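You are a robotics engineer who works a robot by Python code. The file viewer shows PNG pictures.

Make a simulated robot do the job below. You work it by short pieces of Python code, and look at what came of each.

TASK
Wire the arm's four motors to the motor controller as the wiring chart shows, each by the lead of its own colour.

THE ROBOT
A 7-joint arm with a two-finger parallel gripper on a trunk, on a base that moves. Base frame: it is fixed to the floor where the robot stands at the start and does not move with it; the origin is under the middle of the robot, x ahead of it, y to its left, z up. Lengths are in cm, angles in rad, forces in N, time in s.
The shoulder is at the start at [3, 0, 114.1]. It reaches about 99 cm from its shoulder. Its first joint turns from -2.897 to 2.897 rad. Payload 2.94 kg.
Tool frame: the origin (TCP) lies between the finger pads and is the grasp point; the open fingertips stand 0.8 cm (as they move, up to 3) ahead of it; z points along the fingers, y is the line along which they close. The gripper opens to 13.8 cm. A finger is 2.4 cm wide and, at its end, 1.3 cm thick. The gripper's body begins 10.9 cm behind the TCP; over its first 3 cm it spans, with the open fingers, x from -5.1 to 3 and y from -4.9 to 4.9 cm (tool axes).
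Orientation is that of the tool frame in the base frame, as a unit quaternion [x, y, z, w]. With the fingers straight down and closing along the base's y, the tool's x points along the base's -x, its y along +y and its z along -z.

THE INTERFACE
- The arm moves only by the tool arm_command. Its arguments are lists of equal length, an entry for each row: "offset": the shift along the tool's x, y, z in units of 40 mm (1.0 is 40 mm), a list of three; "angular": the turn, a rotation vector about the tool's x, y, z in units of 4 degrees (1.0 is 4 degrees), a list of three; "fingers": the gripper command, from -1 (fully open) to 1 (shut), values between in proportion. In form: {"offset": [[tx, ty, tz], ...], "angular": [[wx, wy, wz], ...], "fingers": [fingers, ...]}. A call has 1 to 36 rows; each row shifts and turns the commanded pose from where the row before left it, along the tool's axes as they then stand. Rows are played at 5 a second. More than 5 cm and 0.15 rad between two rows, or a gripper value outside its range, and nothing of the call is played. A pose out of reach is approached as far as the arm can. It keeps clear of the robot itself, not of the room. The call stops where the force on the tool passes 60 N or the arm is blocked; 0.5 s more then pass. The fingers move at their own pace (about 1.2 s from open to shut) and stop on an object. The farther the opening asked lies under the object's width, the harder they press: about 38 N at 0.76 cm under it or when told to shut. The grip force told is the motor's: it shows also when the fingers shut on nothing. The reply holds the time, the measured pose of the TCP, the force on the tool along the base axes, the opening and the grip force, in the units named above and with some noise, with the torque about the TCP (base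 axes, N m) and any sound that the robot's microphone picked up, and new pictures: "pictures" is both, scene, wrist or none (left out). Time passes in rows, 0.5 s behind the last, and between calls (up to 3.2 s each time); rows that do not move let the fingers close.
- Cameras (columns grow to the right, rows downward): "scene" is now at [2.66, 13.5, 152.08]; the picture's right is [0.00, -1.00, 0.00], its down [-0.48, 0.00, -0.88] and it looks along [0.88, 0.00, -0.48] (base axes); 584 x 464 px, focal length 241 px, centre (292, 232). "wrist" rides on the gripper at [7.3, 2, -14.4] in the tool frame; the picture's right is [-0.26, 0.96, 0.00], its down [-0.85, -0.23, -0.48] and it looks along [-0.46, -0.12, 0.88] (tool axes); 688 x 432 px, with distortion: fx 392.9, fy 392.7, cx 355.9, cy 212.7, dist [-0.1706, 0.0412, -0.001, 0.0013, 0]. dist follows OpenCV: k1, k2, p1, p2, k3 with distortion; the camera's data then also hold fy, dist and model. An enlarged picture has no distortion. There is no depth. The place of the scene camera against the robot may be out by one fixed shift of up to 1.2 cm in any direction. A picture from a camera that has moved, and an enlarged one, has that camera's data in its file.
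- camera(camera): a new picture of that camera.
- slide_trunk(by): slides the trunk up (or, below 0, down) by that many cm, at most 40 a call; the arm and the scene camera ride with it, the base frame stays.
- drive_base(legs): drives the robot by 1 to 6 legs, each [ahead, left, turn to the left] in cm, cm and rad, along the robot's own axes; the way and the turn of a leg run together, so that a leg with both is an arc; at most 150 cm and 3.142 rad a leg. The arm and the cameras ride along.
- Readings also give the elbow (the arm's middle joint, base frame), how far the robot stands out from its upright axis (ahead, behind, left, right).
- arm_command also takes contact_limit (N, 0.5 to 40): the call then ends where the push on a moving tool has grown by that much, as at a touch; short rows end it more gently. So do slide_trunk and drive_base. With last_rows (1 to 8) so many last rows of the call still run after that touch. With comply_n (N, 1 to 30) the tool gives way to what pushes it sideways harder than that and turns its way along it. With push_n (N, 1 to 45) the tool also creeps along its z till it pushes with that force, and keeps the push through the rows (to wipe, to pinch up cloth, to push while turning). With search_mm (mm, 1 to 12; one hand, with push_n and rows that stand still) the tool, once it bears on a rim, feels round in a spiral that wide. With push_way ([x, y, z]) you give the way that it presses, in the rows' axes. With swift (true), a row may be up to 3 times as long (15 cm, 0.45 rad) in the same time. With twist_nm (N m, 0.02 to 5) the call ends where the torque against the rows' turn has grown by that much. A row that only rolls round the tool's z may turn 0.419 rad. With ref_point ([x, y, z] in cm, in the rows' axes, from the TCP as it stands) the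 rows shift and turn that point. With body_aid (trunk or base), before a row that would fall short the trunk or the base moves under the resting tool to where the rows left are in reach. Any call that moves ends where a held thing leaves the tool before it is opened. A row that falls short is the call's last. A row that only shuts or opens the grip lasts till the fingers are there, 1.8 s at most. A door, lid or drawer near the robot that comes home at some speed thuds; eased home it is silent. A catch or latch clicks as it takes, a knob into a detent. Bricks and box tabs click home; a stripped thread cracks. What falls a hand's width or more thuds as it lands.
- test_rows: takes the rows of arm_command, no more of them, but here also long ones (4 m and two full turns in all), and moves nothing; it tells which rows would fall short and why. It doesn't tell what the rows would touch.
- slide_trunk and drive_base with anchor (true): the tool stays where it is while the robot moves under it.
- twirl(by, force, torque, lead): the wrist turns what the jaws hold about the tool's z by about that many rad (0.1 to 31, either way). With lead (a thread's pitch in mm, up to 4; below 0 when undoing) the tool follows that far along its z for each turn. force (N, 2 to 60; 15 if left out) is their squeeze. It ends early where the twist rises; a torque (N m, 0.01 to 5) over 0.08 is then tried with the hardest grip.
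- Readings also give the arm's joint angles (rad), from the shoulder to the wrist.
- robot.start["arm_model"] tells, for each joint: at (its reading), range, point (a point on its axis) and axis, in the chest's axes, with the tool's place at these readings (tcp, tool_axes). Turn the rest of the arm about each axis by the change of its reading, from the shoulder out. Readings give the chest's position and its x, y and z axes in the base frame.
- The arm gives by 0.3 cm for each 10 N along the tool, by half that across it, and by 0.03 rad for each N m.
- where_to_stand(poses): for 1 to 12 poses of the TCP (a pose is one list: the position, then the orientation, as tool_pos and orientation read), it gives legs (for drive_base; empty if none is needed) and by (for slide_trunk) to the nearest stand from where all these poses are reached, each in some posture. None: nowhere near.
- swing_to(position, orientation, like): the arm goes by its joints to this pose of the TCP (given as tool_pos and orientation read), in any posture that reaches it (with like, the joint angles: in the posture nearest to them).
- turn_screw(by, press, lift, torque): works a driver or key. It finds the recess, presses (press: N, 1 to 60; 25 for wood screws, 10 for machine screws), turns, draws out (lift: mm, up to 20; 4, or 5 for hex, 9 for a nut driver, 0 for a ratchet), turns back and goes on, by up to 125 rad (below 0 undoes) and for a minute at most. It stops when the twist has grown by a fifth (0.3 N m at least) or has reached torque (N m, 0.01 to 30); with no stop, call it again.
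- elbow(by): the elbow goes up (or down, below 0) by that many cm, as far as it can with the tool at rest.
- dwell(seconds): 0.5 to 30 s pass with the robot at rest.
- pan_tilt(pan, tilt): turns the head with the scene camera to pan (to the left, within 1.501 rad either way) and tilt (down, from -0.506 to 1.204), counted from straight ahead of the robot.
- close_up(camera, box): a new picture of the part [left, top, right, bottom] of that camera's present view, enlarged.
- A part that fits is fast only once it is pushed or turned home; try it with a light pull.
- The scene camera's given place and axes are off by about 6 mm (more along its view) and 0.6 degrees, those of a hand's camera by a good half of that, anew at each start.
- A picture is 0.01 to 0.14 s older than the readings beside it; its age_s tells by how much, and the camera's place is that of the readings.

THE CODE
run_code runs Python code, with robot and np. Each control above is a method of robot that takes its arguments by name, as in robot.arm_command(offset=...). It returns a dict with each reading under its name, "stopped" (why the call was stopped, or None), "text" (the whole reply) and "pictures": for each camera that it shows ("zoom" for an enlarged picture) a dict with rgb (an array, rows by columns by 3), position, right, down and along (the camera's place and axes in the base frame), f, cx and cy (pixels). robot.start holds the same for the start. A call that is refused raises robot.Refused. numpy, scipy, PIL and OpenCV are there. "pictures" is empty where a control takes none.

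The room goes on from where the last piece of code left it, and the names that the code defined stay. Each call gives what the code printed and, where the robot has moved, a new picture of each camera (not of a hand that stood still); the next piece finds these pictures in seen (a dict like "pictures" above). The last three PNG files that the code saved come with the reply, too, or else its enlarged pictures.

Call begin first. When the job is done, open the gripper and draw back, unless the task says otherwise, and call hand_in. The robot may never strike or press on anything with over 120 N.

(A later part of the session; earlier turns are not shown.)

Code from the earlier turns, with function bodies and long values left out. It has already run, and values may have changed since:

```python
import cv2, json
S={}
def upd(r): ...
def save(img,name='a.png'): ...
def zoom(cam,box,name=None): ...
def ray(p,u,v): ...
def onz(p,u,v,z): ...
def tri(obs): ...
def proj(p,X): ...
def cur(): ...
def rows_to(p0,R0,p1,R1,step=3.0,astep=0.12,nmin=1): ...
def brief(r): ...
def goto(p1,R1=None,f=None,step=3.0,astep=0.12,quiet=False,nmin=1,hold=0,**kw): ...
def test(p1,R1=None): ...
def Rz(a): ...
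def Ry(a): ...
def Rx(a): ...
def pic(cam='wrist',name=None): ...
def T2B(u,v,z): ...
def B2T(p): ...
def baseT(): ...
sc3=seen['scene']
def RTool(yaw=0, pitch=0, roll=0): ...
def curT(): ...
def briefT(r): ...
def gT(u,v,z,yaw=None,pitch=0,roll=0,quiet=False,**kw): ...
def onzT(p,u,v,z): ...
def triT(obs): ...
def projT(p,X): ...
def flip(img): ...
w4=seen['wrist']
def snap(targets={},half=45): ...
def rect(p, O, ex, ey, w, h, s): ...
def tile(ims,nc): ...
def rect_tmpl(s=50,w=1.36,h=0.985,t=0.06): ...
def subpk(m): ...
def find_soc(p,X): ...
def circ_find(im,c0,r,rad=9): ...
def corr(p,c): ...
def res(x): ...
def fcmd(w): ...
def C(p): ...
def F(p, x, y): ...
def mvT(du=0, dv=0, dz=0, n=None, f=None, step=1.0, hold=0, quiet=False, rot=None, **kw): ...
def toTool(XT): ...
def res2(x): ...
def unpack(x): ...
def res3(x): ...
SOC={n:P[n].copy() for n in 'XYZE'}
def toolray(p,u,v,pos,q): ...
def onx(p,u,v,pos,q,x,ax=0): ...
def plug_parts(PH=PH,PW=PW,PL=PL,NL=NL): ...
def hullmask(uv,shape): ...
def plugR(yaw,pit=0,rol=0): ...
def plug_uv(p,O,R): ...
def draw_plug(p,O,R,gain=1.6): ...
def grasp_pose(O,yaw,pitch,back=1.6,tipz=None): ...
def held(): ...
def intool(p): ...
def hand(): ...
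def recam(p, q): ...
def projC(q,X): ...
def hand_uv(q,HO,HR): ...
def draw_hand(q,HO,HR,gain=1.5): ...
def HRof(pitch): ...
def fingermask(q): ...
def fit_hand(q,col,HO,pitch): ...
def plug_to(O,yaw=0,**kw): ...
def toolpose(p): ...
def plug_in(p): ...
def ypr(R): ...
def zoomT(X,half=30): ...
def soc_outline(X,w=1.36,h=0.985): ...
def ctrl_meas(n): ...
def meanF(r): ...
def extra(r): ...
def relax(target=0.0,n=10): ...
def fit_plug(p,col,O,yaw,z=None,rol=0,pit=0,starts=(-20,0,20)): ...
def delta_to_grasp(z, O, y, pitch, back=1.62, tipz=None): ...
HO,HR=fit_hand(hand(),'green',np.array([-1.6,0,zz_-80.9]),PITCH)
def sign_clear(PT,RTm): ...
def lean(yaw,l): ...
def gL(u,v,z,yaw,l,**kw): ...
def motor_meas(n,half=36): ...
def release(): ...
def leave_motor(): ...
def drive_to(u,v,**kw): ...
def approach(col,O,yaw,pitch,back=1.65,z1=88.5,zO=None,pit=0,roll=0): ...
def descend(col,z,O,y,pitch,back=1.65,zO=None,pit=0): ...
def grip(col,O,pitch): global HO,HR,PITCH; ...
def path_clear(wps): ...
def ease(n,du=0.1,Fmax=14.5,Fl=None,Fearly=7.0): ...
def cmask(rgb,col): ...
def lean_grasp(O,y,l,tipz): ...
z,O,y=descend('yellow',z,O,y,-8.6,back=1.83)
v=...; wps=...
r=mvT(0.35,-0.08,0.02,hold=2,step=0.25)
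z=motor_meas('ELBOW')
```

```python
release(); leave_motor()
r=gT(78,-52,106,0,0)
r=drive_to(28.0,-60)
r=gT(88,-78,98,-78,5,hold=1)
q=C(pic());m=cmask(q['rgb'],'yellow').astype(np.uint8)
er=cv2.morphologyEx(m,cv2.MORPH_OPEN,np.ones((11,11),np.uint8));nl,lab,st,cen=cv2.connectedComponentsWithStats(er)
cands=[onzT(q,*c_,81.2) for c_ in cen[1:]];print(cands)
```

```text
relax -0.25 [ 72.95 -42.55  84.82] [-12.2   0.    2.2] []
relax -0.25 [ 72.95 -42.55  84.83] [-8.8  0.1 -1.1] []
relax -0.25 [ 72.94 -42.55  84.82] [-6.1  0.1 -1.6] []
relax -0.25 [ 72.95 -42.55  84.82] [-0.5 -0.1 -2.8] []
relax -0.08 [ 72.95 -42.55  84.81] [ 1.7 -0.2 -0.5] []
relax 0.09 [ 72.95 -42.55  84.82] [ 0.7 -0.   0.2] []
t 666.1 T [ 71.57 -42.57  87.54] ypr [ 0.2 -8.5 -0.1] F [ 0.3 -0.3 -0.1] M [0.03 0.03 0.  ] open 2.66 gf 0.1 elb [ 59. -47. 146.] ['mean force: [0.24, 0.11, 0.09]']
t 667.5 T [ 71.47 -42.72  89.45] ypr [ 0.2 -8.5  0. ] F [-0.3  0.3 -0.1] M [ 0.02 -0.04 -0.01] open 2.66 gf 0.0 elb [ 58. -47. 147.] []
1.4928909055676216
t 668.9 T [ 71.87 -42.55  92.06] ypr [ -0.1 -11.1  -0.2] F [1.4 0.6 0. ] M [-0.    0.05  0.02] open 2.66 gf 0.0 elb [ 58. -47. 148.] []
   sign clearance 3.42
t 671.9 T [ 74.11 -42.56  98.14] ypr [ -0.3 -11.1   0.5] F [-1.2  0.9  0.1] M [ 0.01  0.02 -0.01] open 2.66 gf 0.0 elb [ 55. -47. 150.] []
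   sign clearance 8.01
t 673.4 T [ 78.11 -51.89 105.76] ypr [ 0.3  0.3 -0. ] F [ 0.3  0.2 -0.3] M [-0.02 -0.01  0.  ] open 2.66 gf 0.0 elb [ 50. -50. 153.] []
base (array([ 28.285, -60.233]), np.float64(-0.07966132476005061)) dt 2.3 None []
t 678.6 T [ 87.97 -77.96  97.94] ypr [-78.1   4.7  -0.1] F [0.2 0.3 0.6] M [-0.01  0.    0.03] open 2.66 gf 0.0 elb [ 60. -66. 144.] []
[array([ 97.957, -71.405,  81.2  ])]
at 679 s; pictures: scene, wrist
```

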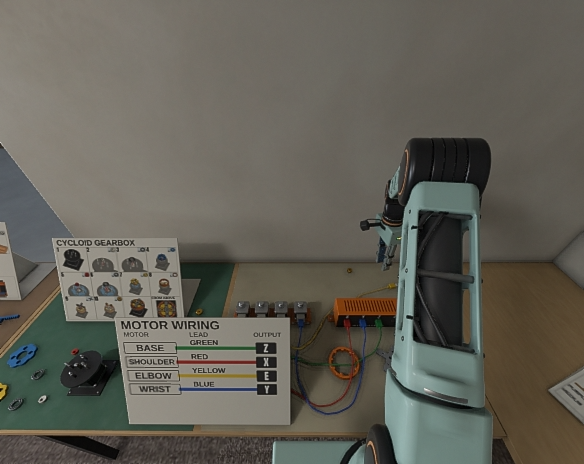

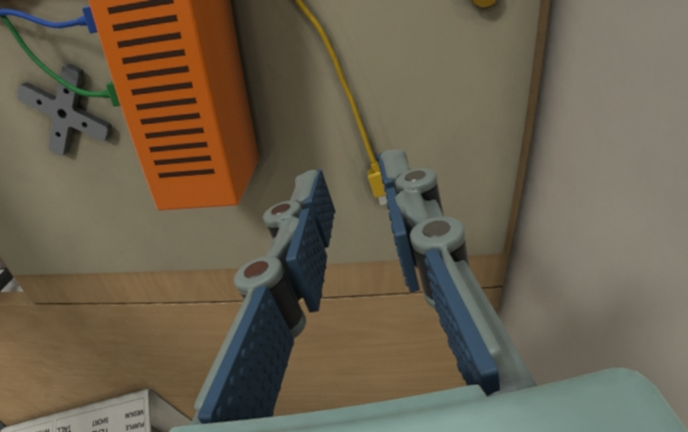

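```python
X0=onzT(q,380,181,81.2);print(X0)
r=gT(X0[0]-0.6,X0[1]+0.5,95,-76,5,hold=1)
z,O,y=approach('yellow',X0+[0.3,-1.2,-0.4],-76,5)
```

```text
[ 89.876 -85.807  81.2  ]
t 679.8 T [ 89.35 -85.44  95.16] ypr [-75.6   5.3  -0. ] F [-0.3  0.5 -1. ] M [0.   0.02 0.01] open 2.66 gf 0.0 elb [ 61. -71. 140.] []
fit [ 90.182 -87.029  80.82 ] -76.42031019767853
t 683.0 T [ 89.85 -85.07  88.5 ] ypr [-76.3   5.   -0. ] F [-0.2  0.3  0.1] M [ 0.02  0.03 -0.02] open 2.58 gf 0.1 elb [ 63. -71. 136.] ['mean force: [0.02, -0.15, 0.1]']
fit [ 90.23 -87.18  80.82] -76.48883858613056
at 683 s; pictures: scene, wrist, a.png
```

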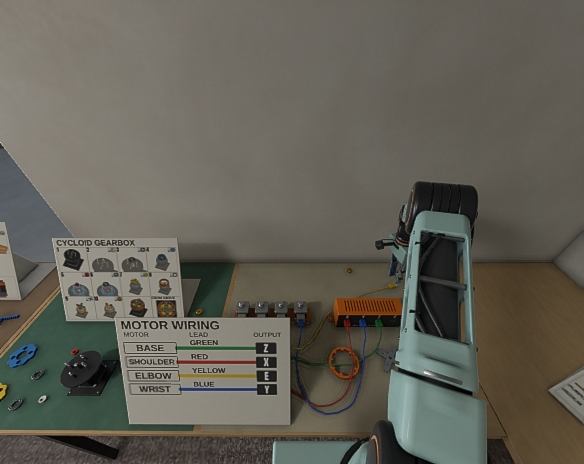

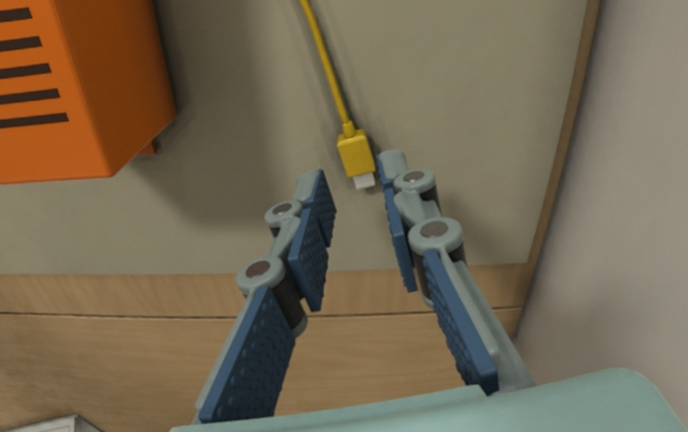

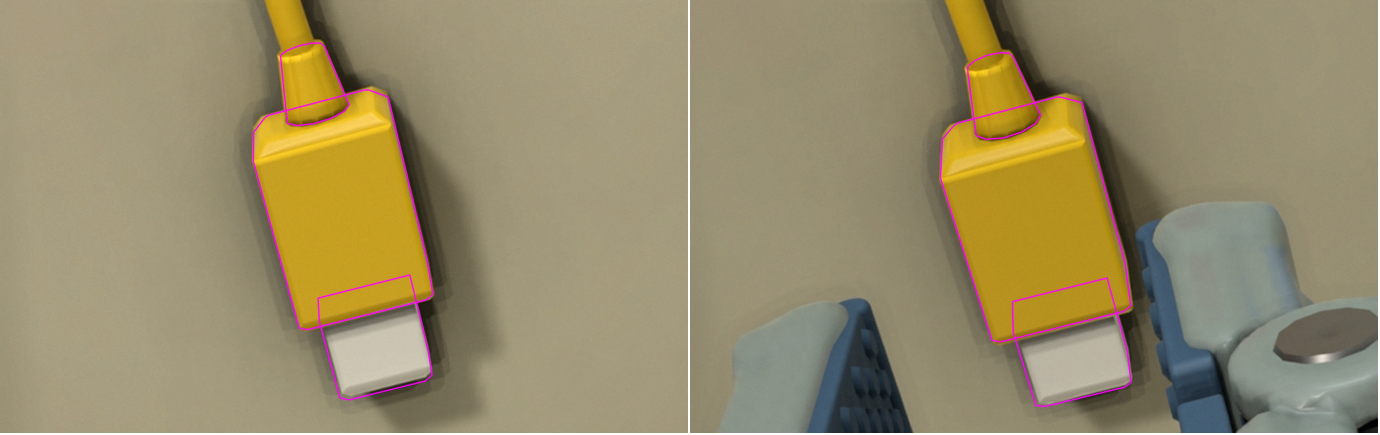

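```python
z,O,y=descend('yellow',z,O,y,5)
if not S['stopped']:
    grip('yellow',O,float(curT()[1][1]))
    if 1.5<S['opening']<1.9:
        r=gT(87,-80,91,-76,5,step=1.0)
        r=gT(82,-76,105,-76,5,step=1.2)
        r=gT(67,-79,106,-70,5,step=1.2,hold=2)
```

```text
[ 0.029 -0.044 -5.087] -0.16949115797217473
t 686.2 T [ 89.91 -85.32  83.34] ypr [-76.9   5.   -0. ] F [-0.9 -0.6  0.2] M [0.   0.01 0.02] open 2.58 gf 0.1 elb [ 64. -72. 133.] ['mean force: [-0.1, 0.82, -0.4]']
fit [ 90.301 -87.202  80.82 ] -76.96489954607904 in tool [-1.66  -0.055  2.754] z 83.41561767473006
t 688.4 T [ 89.92 -85.32  83.34] ypr [-76.9   5.   -0. ] F [-0.5  0.3 -0.4] M [ 0.01  0.02 -0.01] open 1.72 gf 32.3 elb [ 64. -71. 132.] ['mean force: [0.2, 0.05, 0.07]']
HO [-1.652  0.037  2.716]
t 690.8 T [ 86.96 -79.72  90.95] ypr [-76.    4.8  -0.2] F [ 0.4  0.  -0.6] M [ 0.01 -0.02 -0.02] open 1.72 gf 31.9 elb [ 61. -68. 141.] []
t 693.8 T [ 81.84 -76.03 105.08] ypr [-76.    4.8  -0.2] F [-0.4  0.1  0.5] M [-0.01 -0.02 -0.01] open 1.72 gf 32.2 elb [ 53. -65. 151.] []
t 697.0 T [ 67.11 -79.08 105.93] ypr [-69.8   5.1   0.2] F [ 0.7 -0.7 -0.9] M [-0.01  0.04  0.  ] open 1.72 gf 32.2 elb [ 43. -65. 157.] ['mean force: [-0.32, -0.02, 0.6]']
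at 697 s; pictures: scene, wrist, b.png, c.png
```

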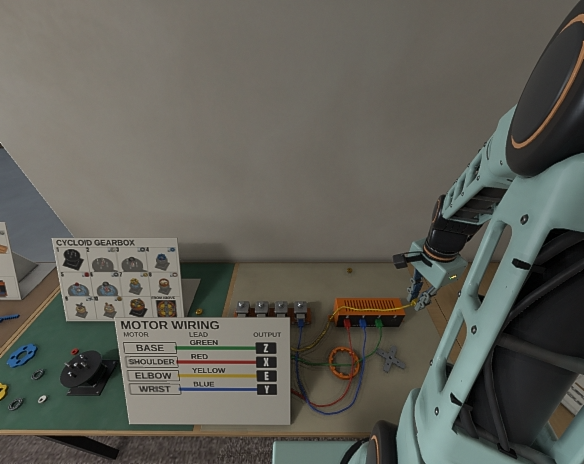

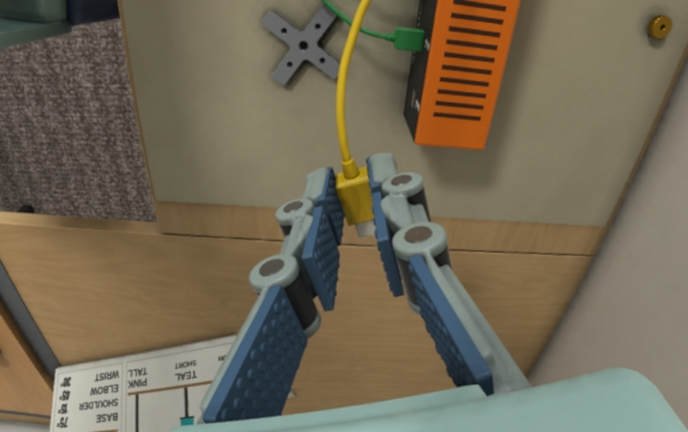

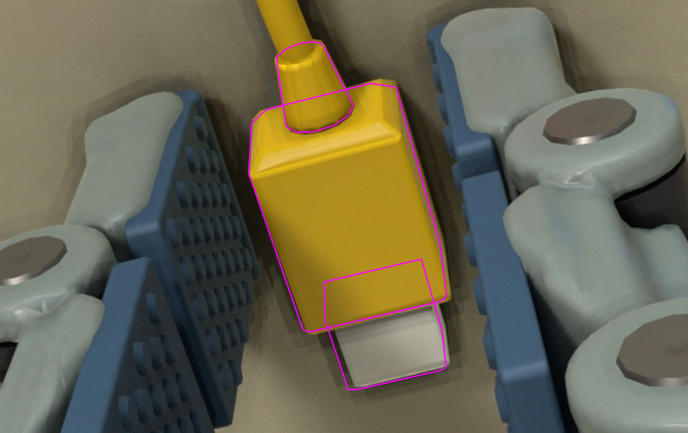

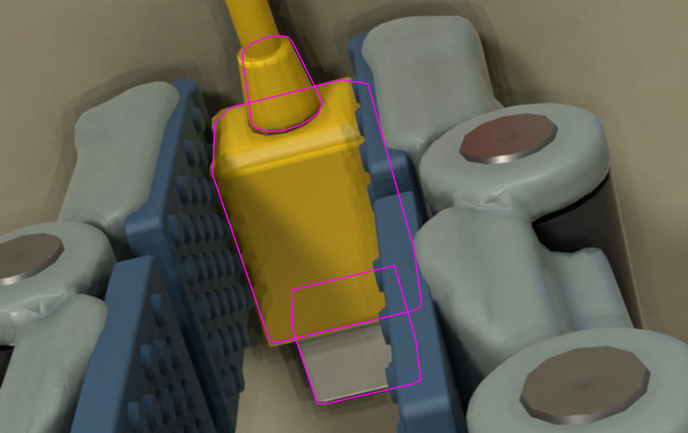

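```python
r=gT(64,-80,103,-30,5,step=1.0,astep=0.08)
r=gT(65,-80,96,0,5,step=0.8,astep=0.08)
r=plug_to([70.0,SOC['E'][1],88.5],0,step=0.7)
r=plug_to([71.25,SOC['E'][1],84.76],0,step=0.5,hold=2,contact_limit=4)
e=ctrl_meas('E')
save(draw_hand(hand(),HO,HR),'b.png')
```

```text
t 699.3 T [ 63.99 -79.97 103.08] ypr [-30.1   5.1  -0. ] F [ 0.5 -0.1  0. ] M [ 0.01 -0.02 -0.01] open 1.72 gf 32.2 elb [ 42. -67. 157.] []
t 701.5 T [ 64.93 -79.87  95.94] ypr [-0.1  4.9  0. ] F [-0.4  0.2 -0.3] M [-0.    0.04  0.02] open 1.72 gf 31.8 elb [ 47. -72. 153.] []
t 703.7 T [ 68.21 -80.15  91.15] ypr [-0.1  5.1  0. ] F [ 0.9 -0.  -0.2] M [-0.02 -0.03 -0.04] open 1.72 gf 31.7 elb [ 51. -74. 150.] []
t 706.1 T [ 69.41 -80.26  87.13] ypr [-0.1  5.1  0. ] F [ 0.1  0.2 -0.9] M [ 0.04  0.   -0.01] open 1.72 gf 32.5 elb [ 54. -75. 147.] ['mean force: [-0.07, -0.32, -0.14]']
X [0.    0.063 0.926] 0.21
Y [0.    0.106 0.919] 0.19
Z [0.    0.261 0.89 ] 0.22
plug [ 71.146 -80.225  84.578] [-0.193  0.039  0.092] by reading [ 71.297 -80.23   84.57 ] socket-plug [1.737 0.092 0.109]
at 706 s; pictures: scene, wrist, a.png, b.png
```

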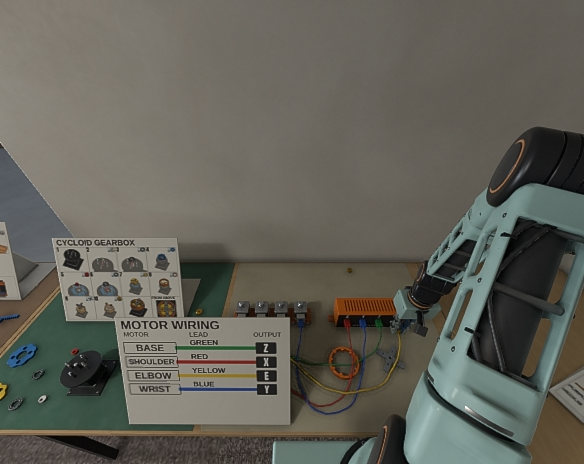

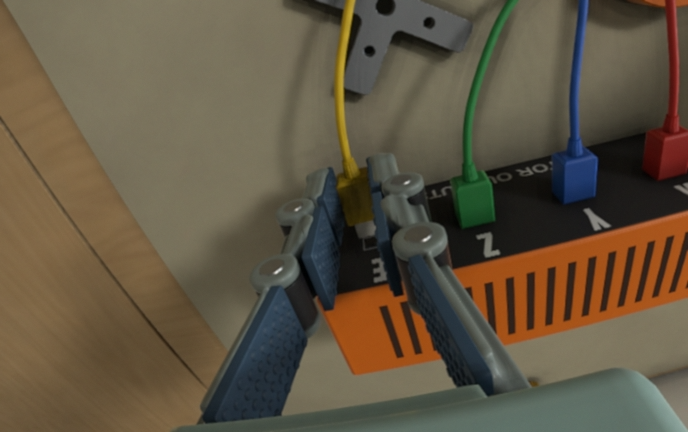

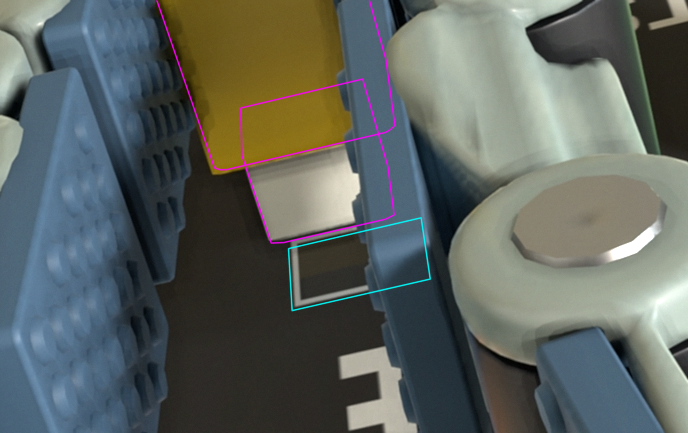

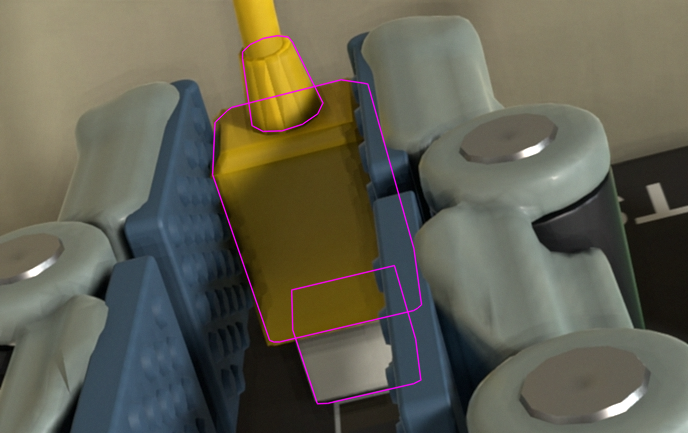

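```python
r=mvT(0.4,0.15,0.15,hold=2,step=0.25)
Fl,sn=ease(27)
e=ctrl_meas('E')
```

```text
t 707.0 T [ 69.83 -80.09  87.32] ypr [-0.1  5.1  0. ] F [-0.1 -0.3  0.4] M [0.   0.02 0.01] open 1.72 gf 31.9 elb [ 54. -75. 146.] ['mean force: [-0.11, -0.23, 0.18]']
0 [0 0] O [ 71.71 -80.06  84.75] F [ 0.1 -0.1 -0.1] []
1 [0 0] O [ 71.76 -80.03  84.75] F [0.1 0.1 0. ] []
2 [0 0] O [ 71.81 -80.14  84.84] F [-1.   0.1  1.1] []
3 [0.   0.03] O [ 71.93 -80.09  84.82] F [-1.9 -0.   0.4] []
4 [0 0] O [ 72.02 -80.09  84.74] F [-3.3  0.4  0. ] []
5 [0 0] O [ 72.05 -80.1   84.74] F [-3.9  0.2  0.1] []
6 [0 0] O [ 72.24 -80.03  84.83] F [-3.9  1.2  0.4] []
7 [0.01 0.  ] O [ 72.33 -80.01  84.94] F [-3.9  0.4  0. ] []
8 [0 0] O [ 72.38 -80.01  84.94] F [-5.1  0.2  0.4] []
9 [0 0] O [ 72.39 -80.02  84.75] F [-7.  -0.1  3. ] []
10 [0.   0.07] O [ 72.39 -80.    84.75] F [-7.5  0.4  0.8] []
11 [0.   0.02] O [ 72.43 -80.01  84.75] F [-8.6 -0.1  0.9] []
12 [0.   0.02] O [ 72.32 -80.14  84.78] F [-9.8 -0.1 -0.7] []
13 [0 0] O [ 72.33 -80.14  84.79] F [-9.8 -0.1 -0.9] []
14 [ 0.   -0.02] O [ 72.45 -80.05  84.83] F [-11.4  -0.7   2. ] []
15 [0.   0.05] O [ 72.83 -80.11  84.84] F [-9.4 -0.  -1.4] ['heard: snap']
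16 [ 0.   -0.03] O [ 72.85 -80.11  84.8 ] F [-8.8 -0.6 -0.3] []
17 [0 0] O [ 72.86 -80.11  84.79] F [-10.5   0.2   1.4] []
18 [0.   0.03] O [ 72.86 -80.11  84.8 ] F [-10.6  -0.3  -0.4] []
19 [0 0] O [ 72.86 -80.11  84.8 ] F [-12.1  -0.7  -0.3] []
20 [-0.01  0.  ] O [ 72.86 -80.12  84.8 ] F [-13.6  -1.1   0.2] []
21 [-0.01  0.  ] O [ 72.86 -80.13  84.8 ] F [-15.2  -0.7   0.6] []
snapped True
X [0.    0.017 0.797] 0.22
Y [ 0.    -0.068  0.794] 0.19
Z [0.    0.077 0.806] 0.21
plug [ 72.752 -80.225  84.772] [-0.228 -1.324  0.137] by reading [ 72.859 -80.129  84.8  ] socket-plug [ 0.131  0.092 -0.086]
at 727 s; pictures: scene, wrist, a.png
```

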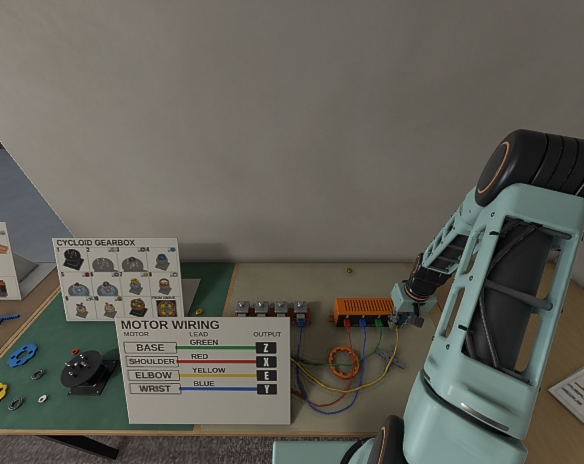

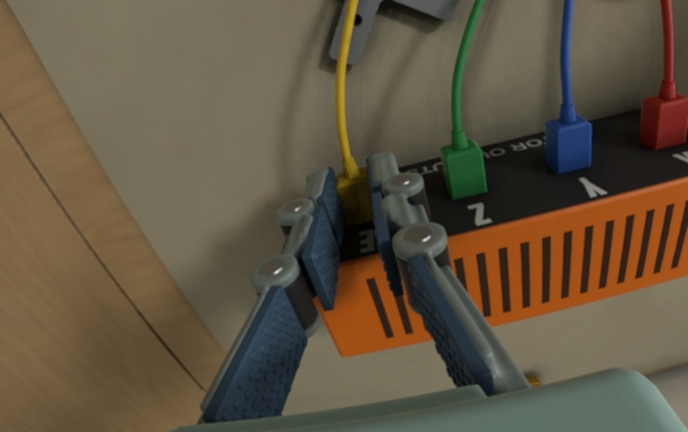

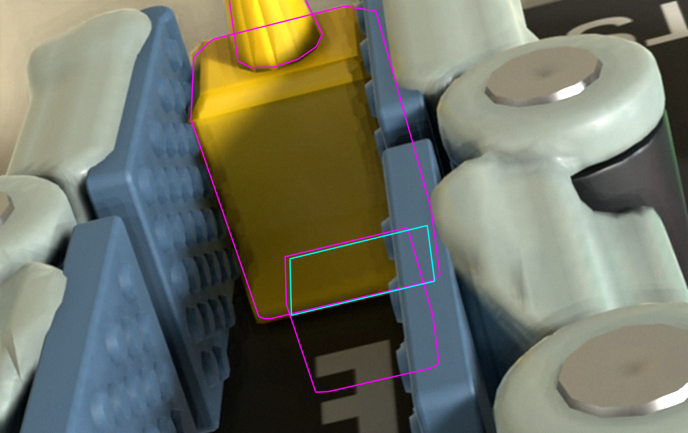

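```python
release()
r=mvT(-0.3,0,6,step=1.0,contact_limit=5)
r=gT(76,-74,102,0,0,f=-1)
r=gT(80,-74,101,0,0,hold=2)
za=zoomT([72,-72.3,84.7],85)
r=gT(67,-70,104,0,0,hold=2)
qa=pic()
r=gT(78,-58,104,0,0)
r=gT(80,-41.5,101,0,0,hold=2)
zb=zoomT([72,-39.4,84.7],110)
ra,_=rect(C(za),[72,-72.3,85.3],[0,-1,0],[-1,0,0],24,7,55)
rb,_=rect(C(zb),[72,-39.4,85.3],[0,-1,0],[-1,0,0],24,7,55)
save(np.clip(tile([ra,rb],1)*1.5,0,255).astype(np.uint8),'a.png')
r1,_=rect(C(qa),[61,-69,81],[0,-1,0],[-1,0,0],32,20,20);r0,_=rect(C(w4),[61,-69,81],[0,-1,0],[-1,0,0],32,20,20)
save(tile([r0,r1],2),'b.png')
```

```text
relax -0.25 [ 72.86 -80.12  84.8 ] [-12.2  -0.7  -0.5] []
relax -0.25 [ 72.86 -80.11  84.8 ] [-7.8  1.2 -1.4] []
relax -0.25 [ 72.87 -80.13  84.79] [-4.1  0.5  0.2] []
relax -0.2 [ 72.86 -80.13  84.79] [-0.9  0.2 -3.1] []
relax -0.1 [ 72.86 -80.12  84.79] [ 1.1  0.6 -0.7] []
relax -0.03 [ 72.86 -80.12  84.78] [ 2.6  0.8 -0.5] []
relax 0.07 [ 72.86 -80.12  84.79] [ 1.2 -0.   0.1] []
relax 0.04 [ 72.86 -80.12  84.79] [ 0.3 -0.1  0. ] []
t 736.2 T [ 70.98 -80.17  87.35] ypr [0.2 5.1 0.1] F [-1.   0.3  0. ] M [ 0.01 -0.01 -0.01] open 2.69 gf 0.0 elb [ 55. -75. 146.] ['mean force: [-0.26, -0.13, -0.08]']
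t 739.1 T [ 70.7  -80.12  93.5 ] ypr [0.2 5.2 0.1] F [-0.6  0.8  0.4] M [0.01 0.03 0.01] open 2.69 gf 0.1 elb [ 51. -73. 150.] []
t 740.2 T [ 76.04 -73.94 101.92] ypr [ 0.2 -0.1 -0.2] F [-0.3 -0.4 -0.4] M [-0.02  0.02 -0.04] open 13.82 gf 0.0 elb [ 50. -68. 153.] []
t 741.2 T [ 79.9  -74.09 101.06] ypr [-0.4 -0.1 -0.2] F [-0.2 -0.2 -0.3] M [ 0.    0.   -0.04] open 13.82 gf 0.0 elb [ 53. -68. 150.] ['mean force: [0.59, -0.57, 0.08]']
t 742.7 T [ 66.94 -69.97 103.79] ypr [0.2 0.  0.1] F [ 0.7 -0.1 -0.4] M [ 0.04  0.06 -0.04] open 13.82 gf 0.0 elb [ 44. -65. 157.] ['mean force: [-0.45, 0.45, -0.18]']
t 744.3 T [ 78.06 -58.08 104.16] ypr [-0.4 -0.1 -0.1] F [-0.4  0.4 -0.2] M [ 0.01 -0.01 -0.01] open 13.82 gf 0.0 elb [ 51. -61. 153.] []
t 746.0 T [ 80.25 -41.32 101.12] ypr [ 0.1 -0.1  0.4] F [-0.1 -0.3  0. ] M [ 0.02  0.02 -0.02] open 13.82 gf 0.0 elb [ 55. -54. 149.] ['mean force: [-0.28, 0.87, -0.18]']
Traceback (most recent call last):
  File "code98", line 12, in <module>
    ra,_=rect(C(za),[72,-72.3,85.3],[0,-1,0],[-1,0,0],24,7,55)
              ~^^^^
  File "code21", line 2, in C
    def C(p): return corr(p,CAL)
                     ~~~~^^^^^^^
  File "code18", line 52, in corr
    M=np.stack([p['right'],p['down'],p['along']],1)
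                ~^^^^^^^^^
TypeError: 'NoneType' object is not subscriptable
at 746 s; pictures: scene, wrist
```

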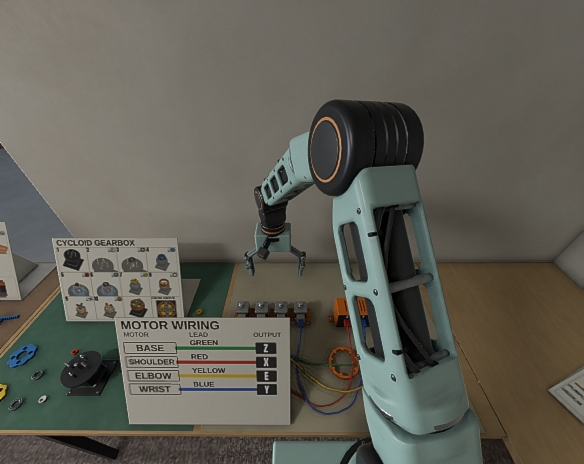

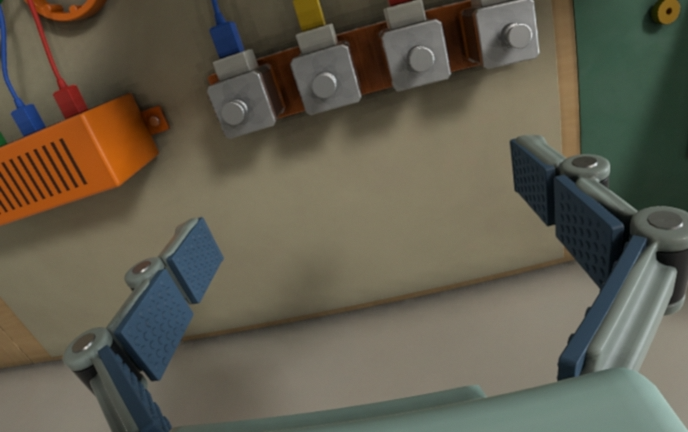

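```python
r=gL(74.2,-41.3,98,0,20,hold=2)
zb=zoomT([72,-39.4,84.7],115)
r=gL(74.2,-58,101,0,20)
r=gL(73.8,-74.2,98,0,20,hold=2)
za=zoomT([72,-72.3,84.7],95)
ra,_=rect(C(za),[72,-72.3,85.3],[0,-1,0],[-1,0,0],24,7,55)
rb,_=rect(C(zb),[72,-39.4,85.3],[0,-1,0],[-1,0,0],24,7,55)
save(np.clip(tile([ra,rb],1)*1.5,0,255).astype(np.uint8),'a.png')
r1,_=rect(C(qa),[61,-69,81],[0,-1,0],[-1,0,0],32,20,20);r0,_=rect(C(w4),[61,-69,81],[0,-1,0],[-1,0,0],32,20,20)
save(tile([r0,r1],2),'b.png')
```

```text
t 747.1 T [ 74.12 -41.31  98.04] ypr [ -0.1 -19.8   0.2] F [-0.9 -0.3  0.2] M [ 0.04 -0.01  0.  ] open 13.82 gf 0.1 elb [ 59. -54. 146.] ['mean force: [-0.14, 0.05, 0.08]']
   sign clearance 10.21
t 748.9 T [ 74.2  -58.11 101.03] ypr [  0.4 -19.6   0. ] F [-0.3 -1.3 -0.6] M [0.02 0.04 0.  ] open 13.82 gf 0.1 elb [ 56. -62. 149.] []
   sign clearance 14.86
t 751.0 T [ 73.78 -74.21  98.03] ypr [ -0.1 -20.1  -0.3] F [-0.6  0.2  0.6] M [0. 0. 0.] open 13.82 gf 0.1 elb [ 57. -69. 147.] ['mean force: [-0.02, -0.38, -0.34]']
   sign clearance 25.99
at 751 s; pictures: scene, wrist, a.png, b.png
```

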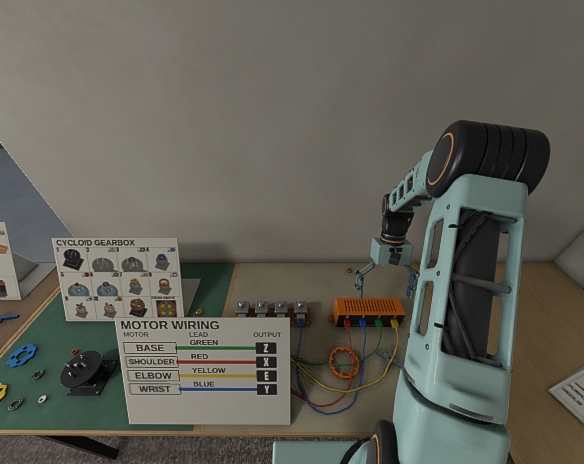

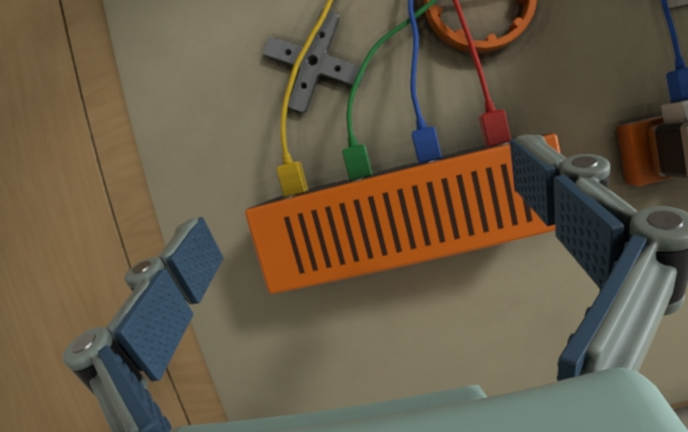

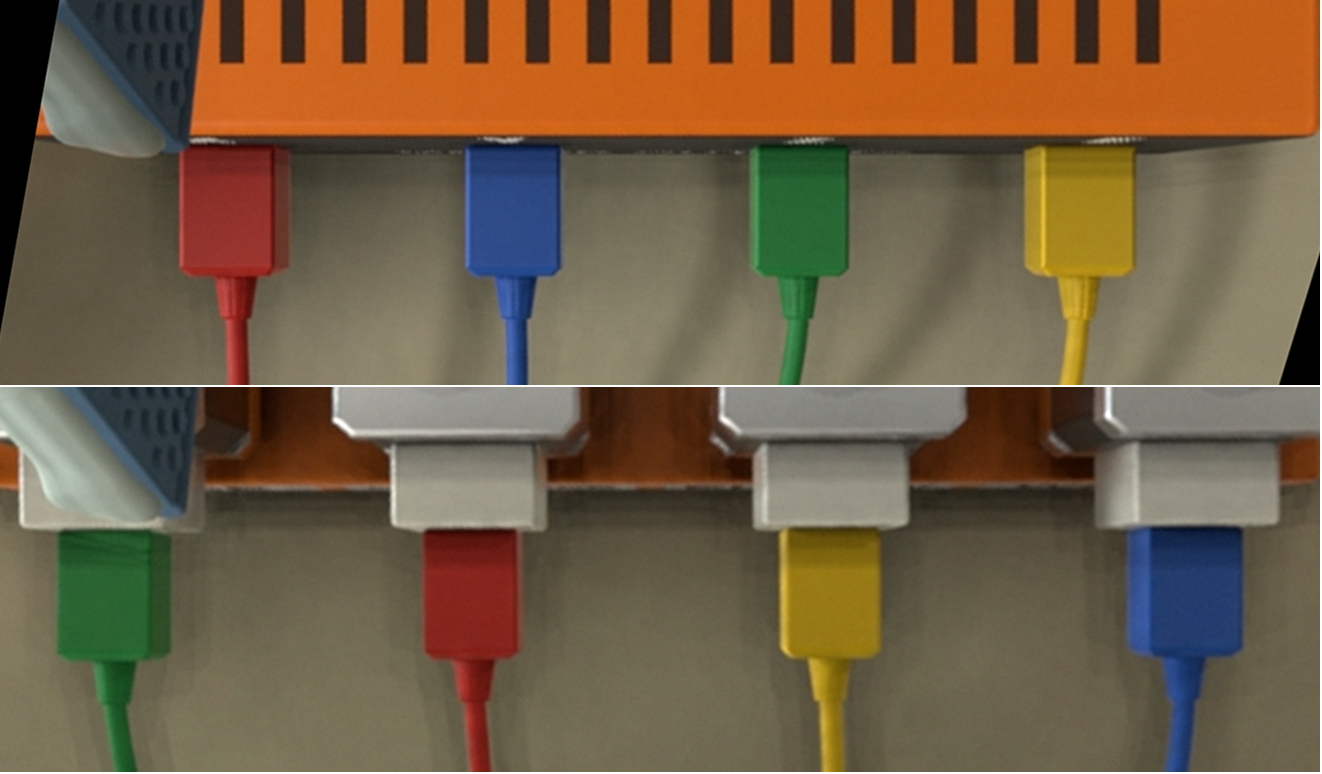

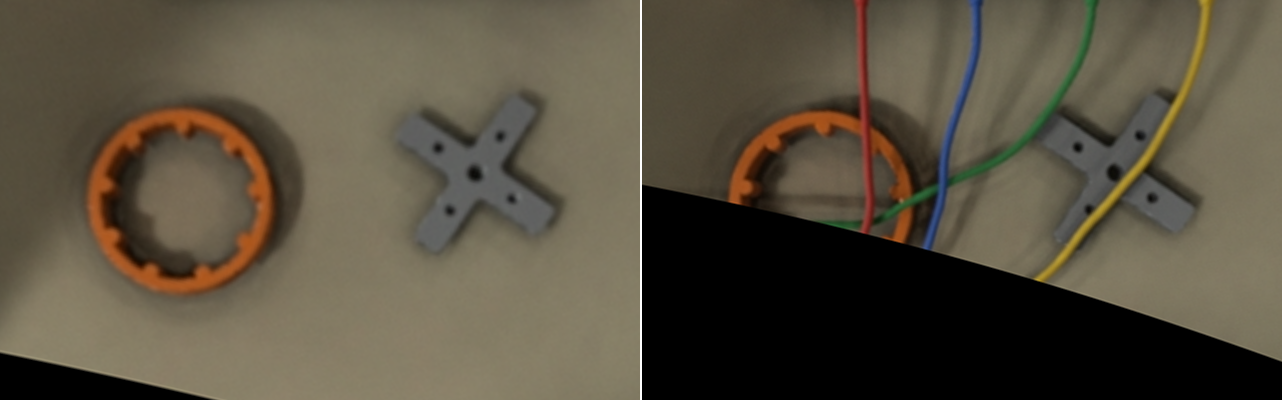

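```python
r=gT(68,-72,112,0,0)
r=gT(62,-80,122,0,0)
r=drive_to(15,-56)
r=drive_to(4,-52)
r=robot.pan_tilt(pan=0,tilt=0.85)
r=upd(robot.dwell(seconds=3));briefT(r)
p=pic('scene')
save(tile([cv2.resize(x['rgb'][140:320,40:460],None,fx=3,fy=3,interpolation=cv2.INTER_CUBIC) for x in(sc3,p)],1),'a.png')
save(zoom('scene',[260,180,420,300])['rgb'],'b.png')
```

```text
t 752.6 T [ 67.98 -71.98 112.04] ypr [-0.4  0.2  0.2] F [-0.4  0.3  0.7] M [ 0.01 -0.    0.  ] open 13.82 gf 0.1 elb [ 39. -64. 158.] []
t 754.1 T [ 61.95 -79.96 121.95] ypr [ 0.3 -0.2 -0.2] F [-0.6  0.1 -0.1] M [-0.01  0.02  0.  ] open 13.82 gf 0.1 elb [ 34. -61. 159.] []
base (array([ 15.161, -56.016]), np.float64(0.2068175728053614)) dt 1.5 None []
base (array([  3.783, -52.026]), np.float64(0.43600069085768833)) dt 1.5 None []
t 761.2 T [ 37.57 -71.73 121.95] ypr [ 0.3 -0.5 -0.3] F [-0.2  0.4 -0.1] M [-0.03  0.   -0.01] open 13.82 gf 0.0 elb [  9. -53. 159.] ['mean force: [-0.08, -0.03, -0.03]']
at 761 s; pictures: scene, wrist, a.png, b.png
```

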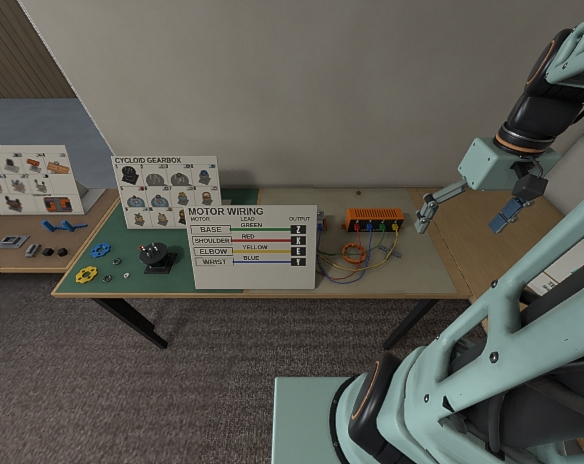

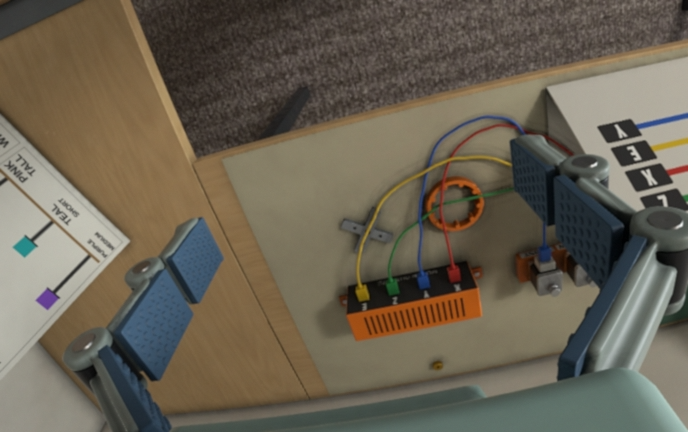

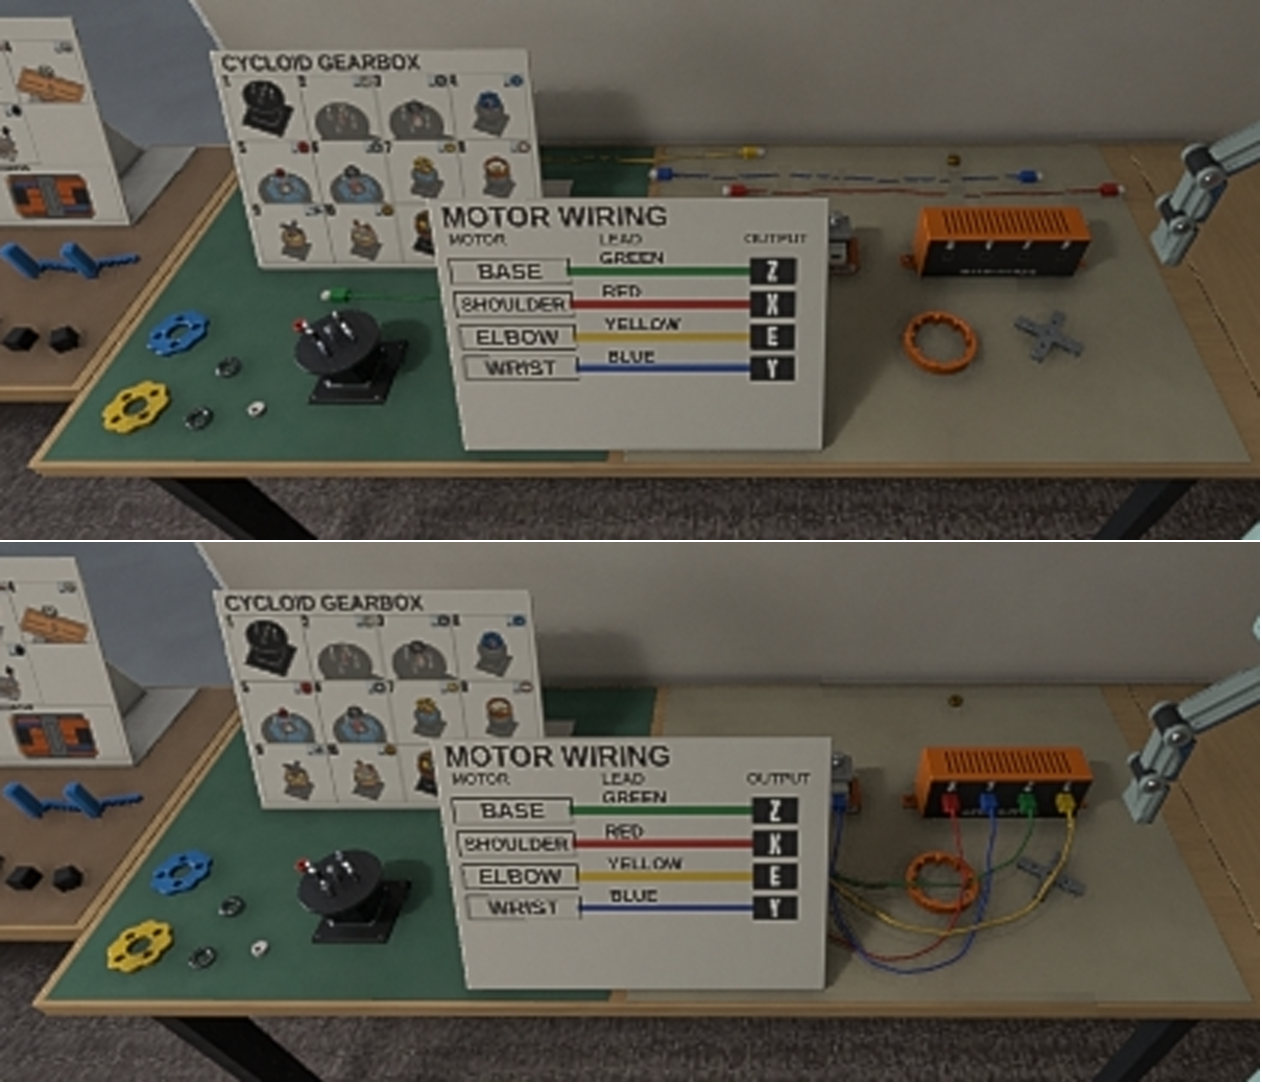

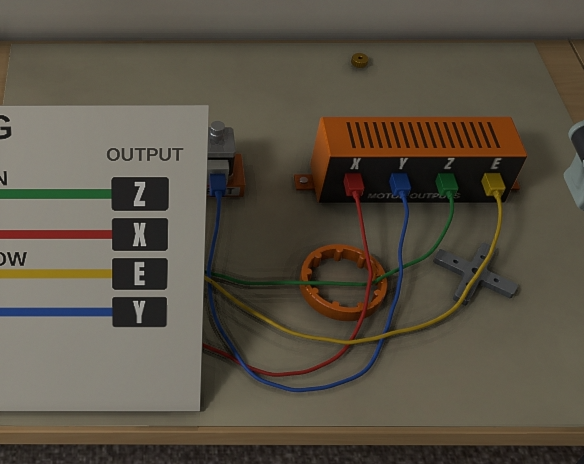

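Request:
hand_in()

```text
Handed in.
```

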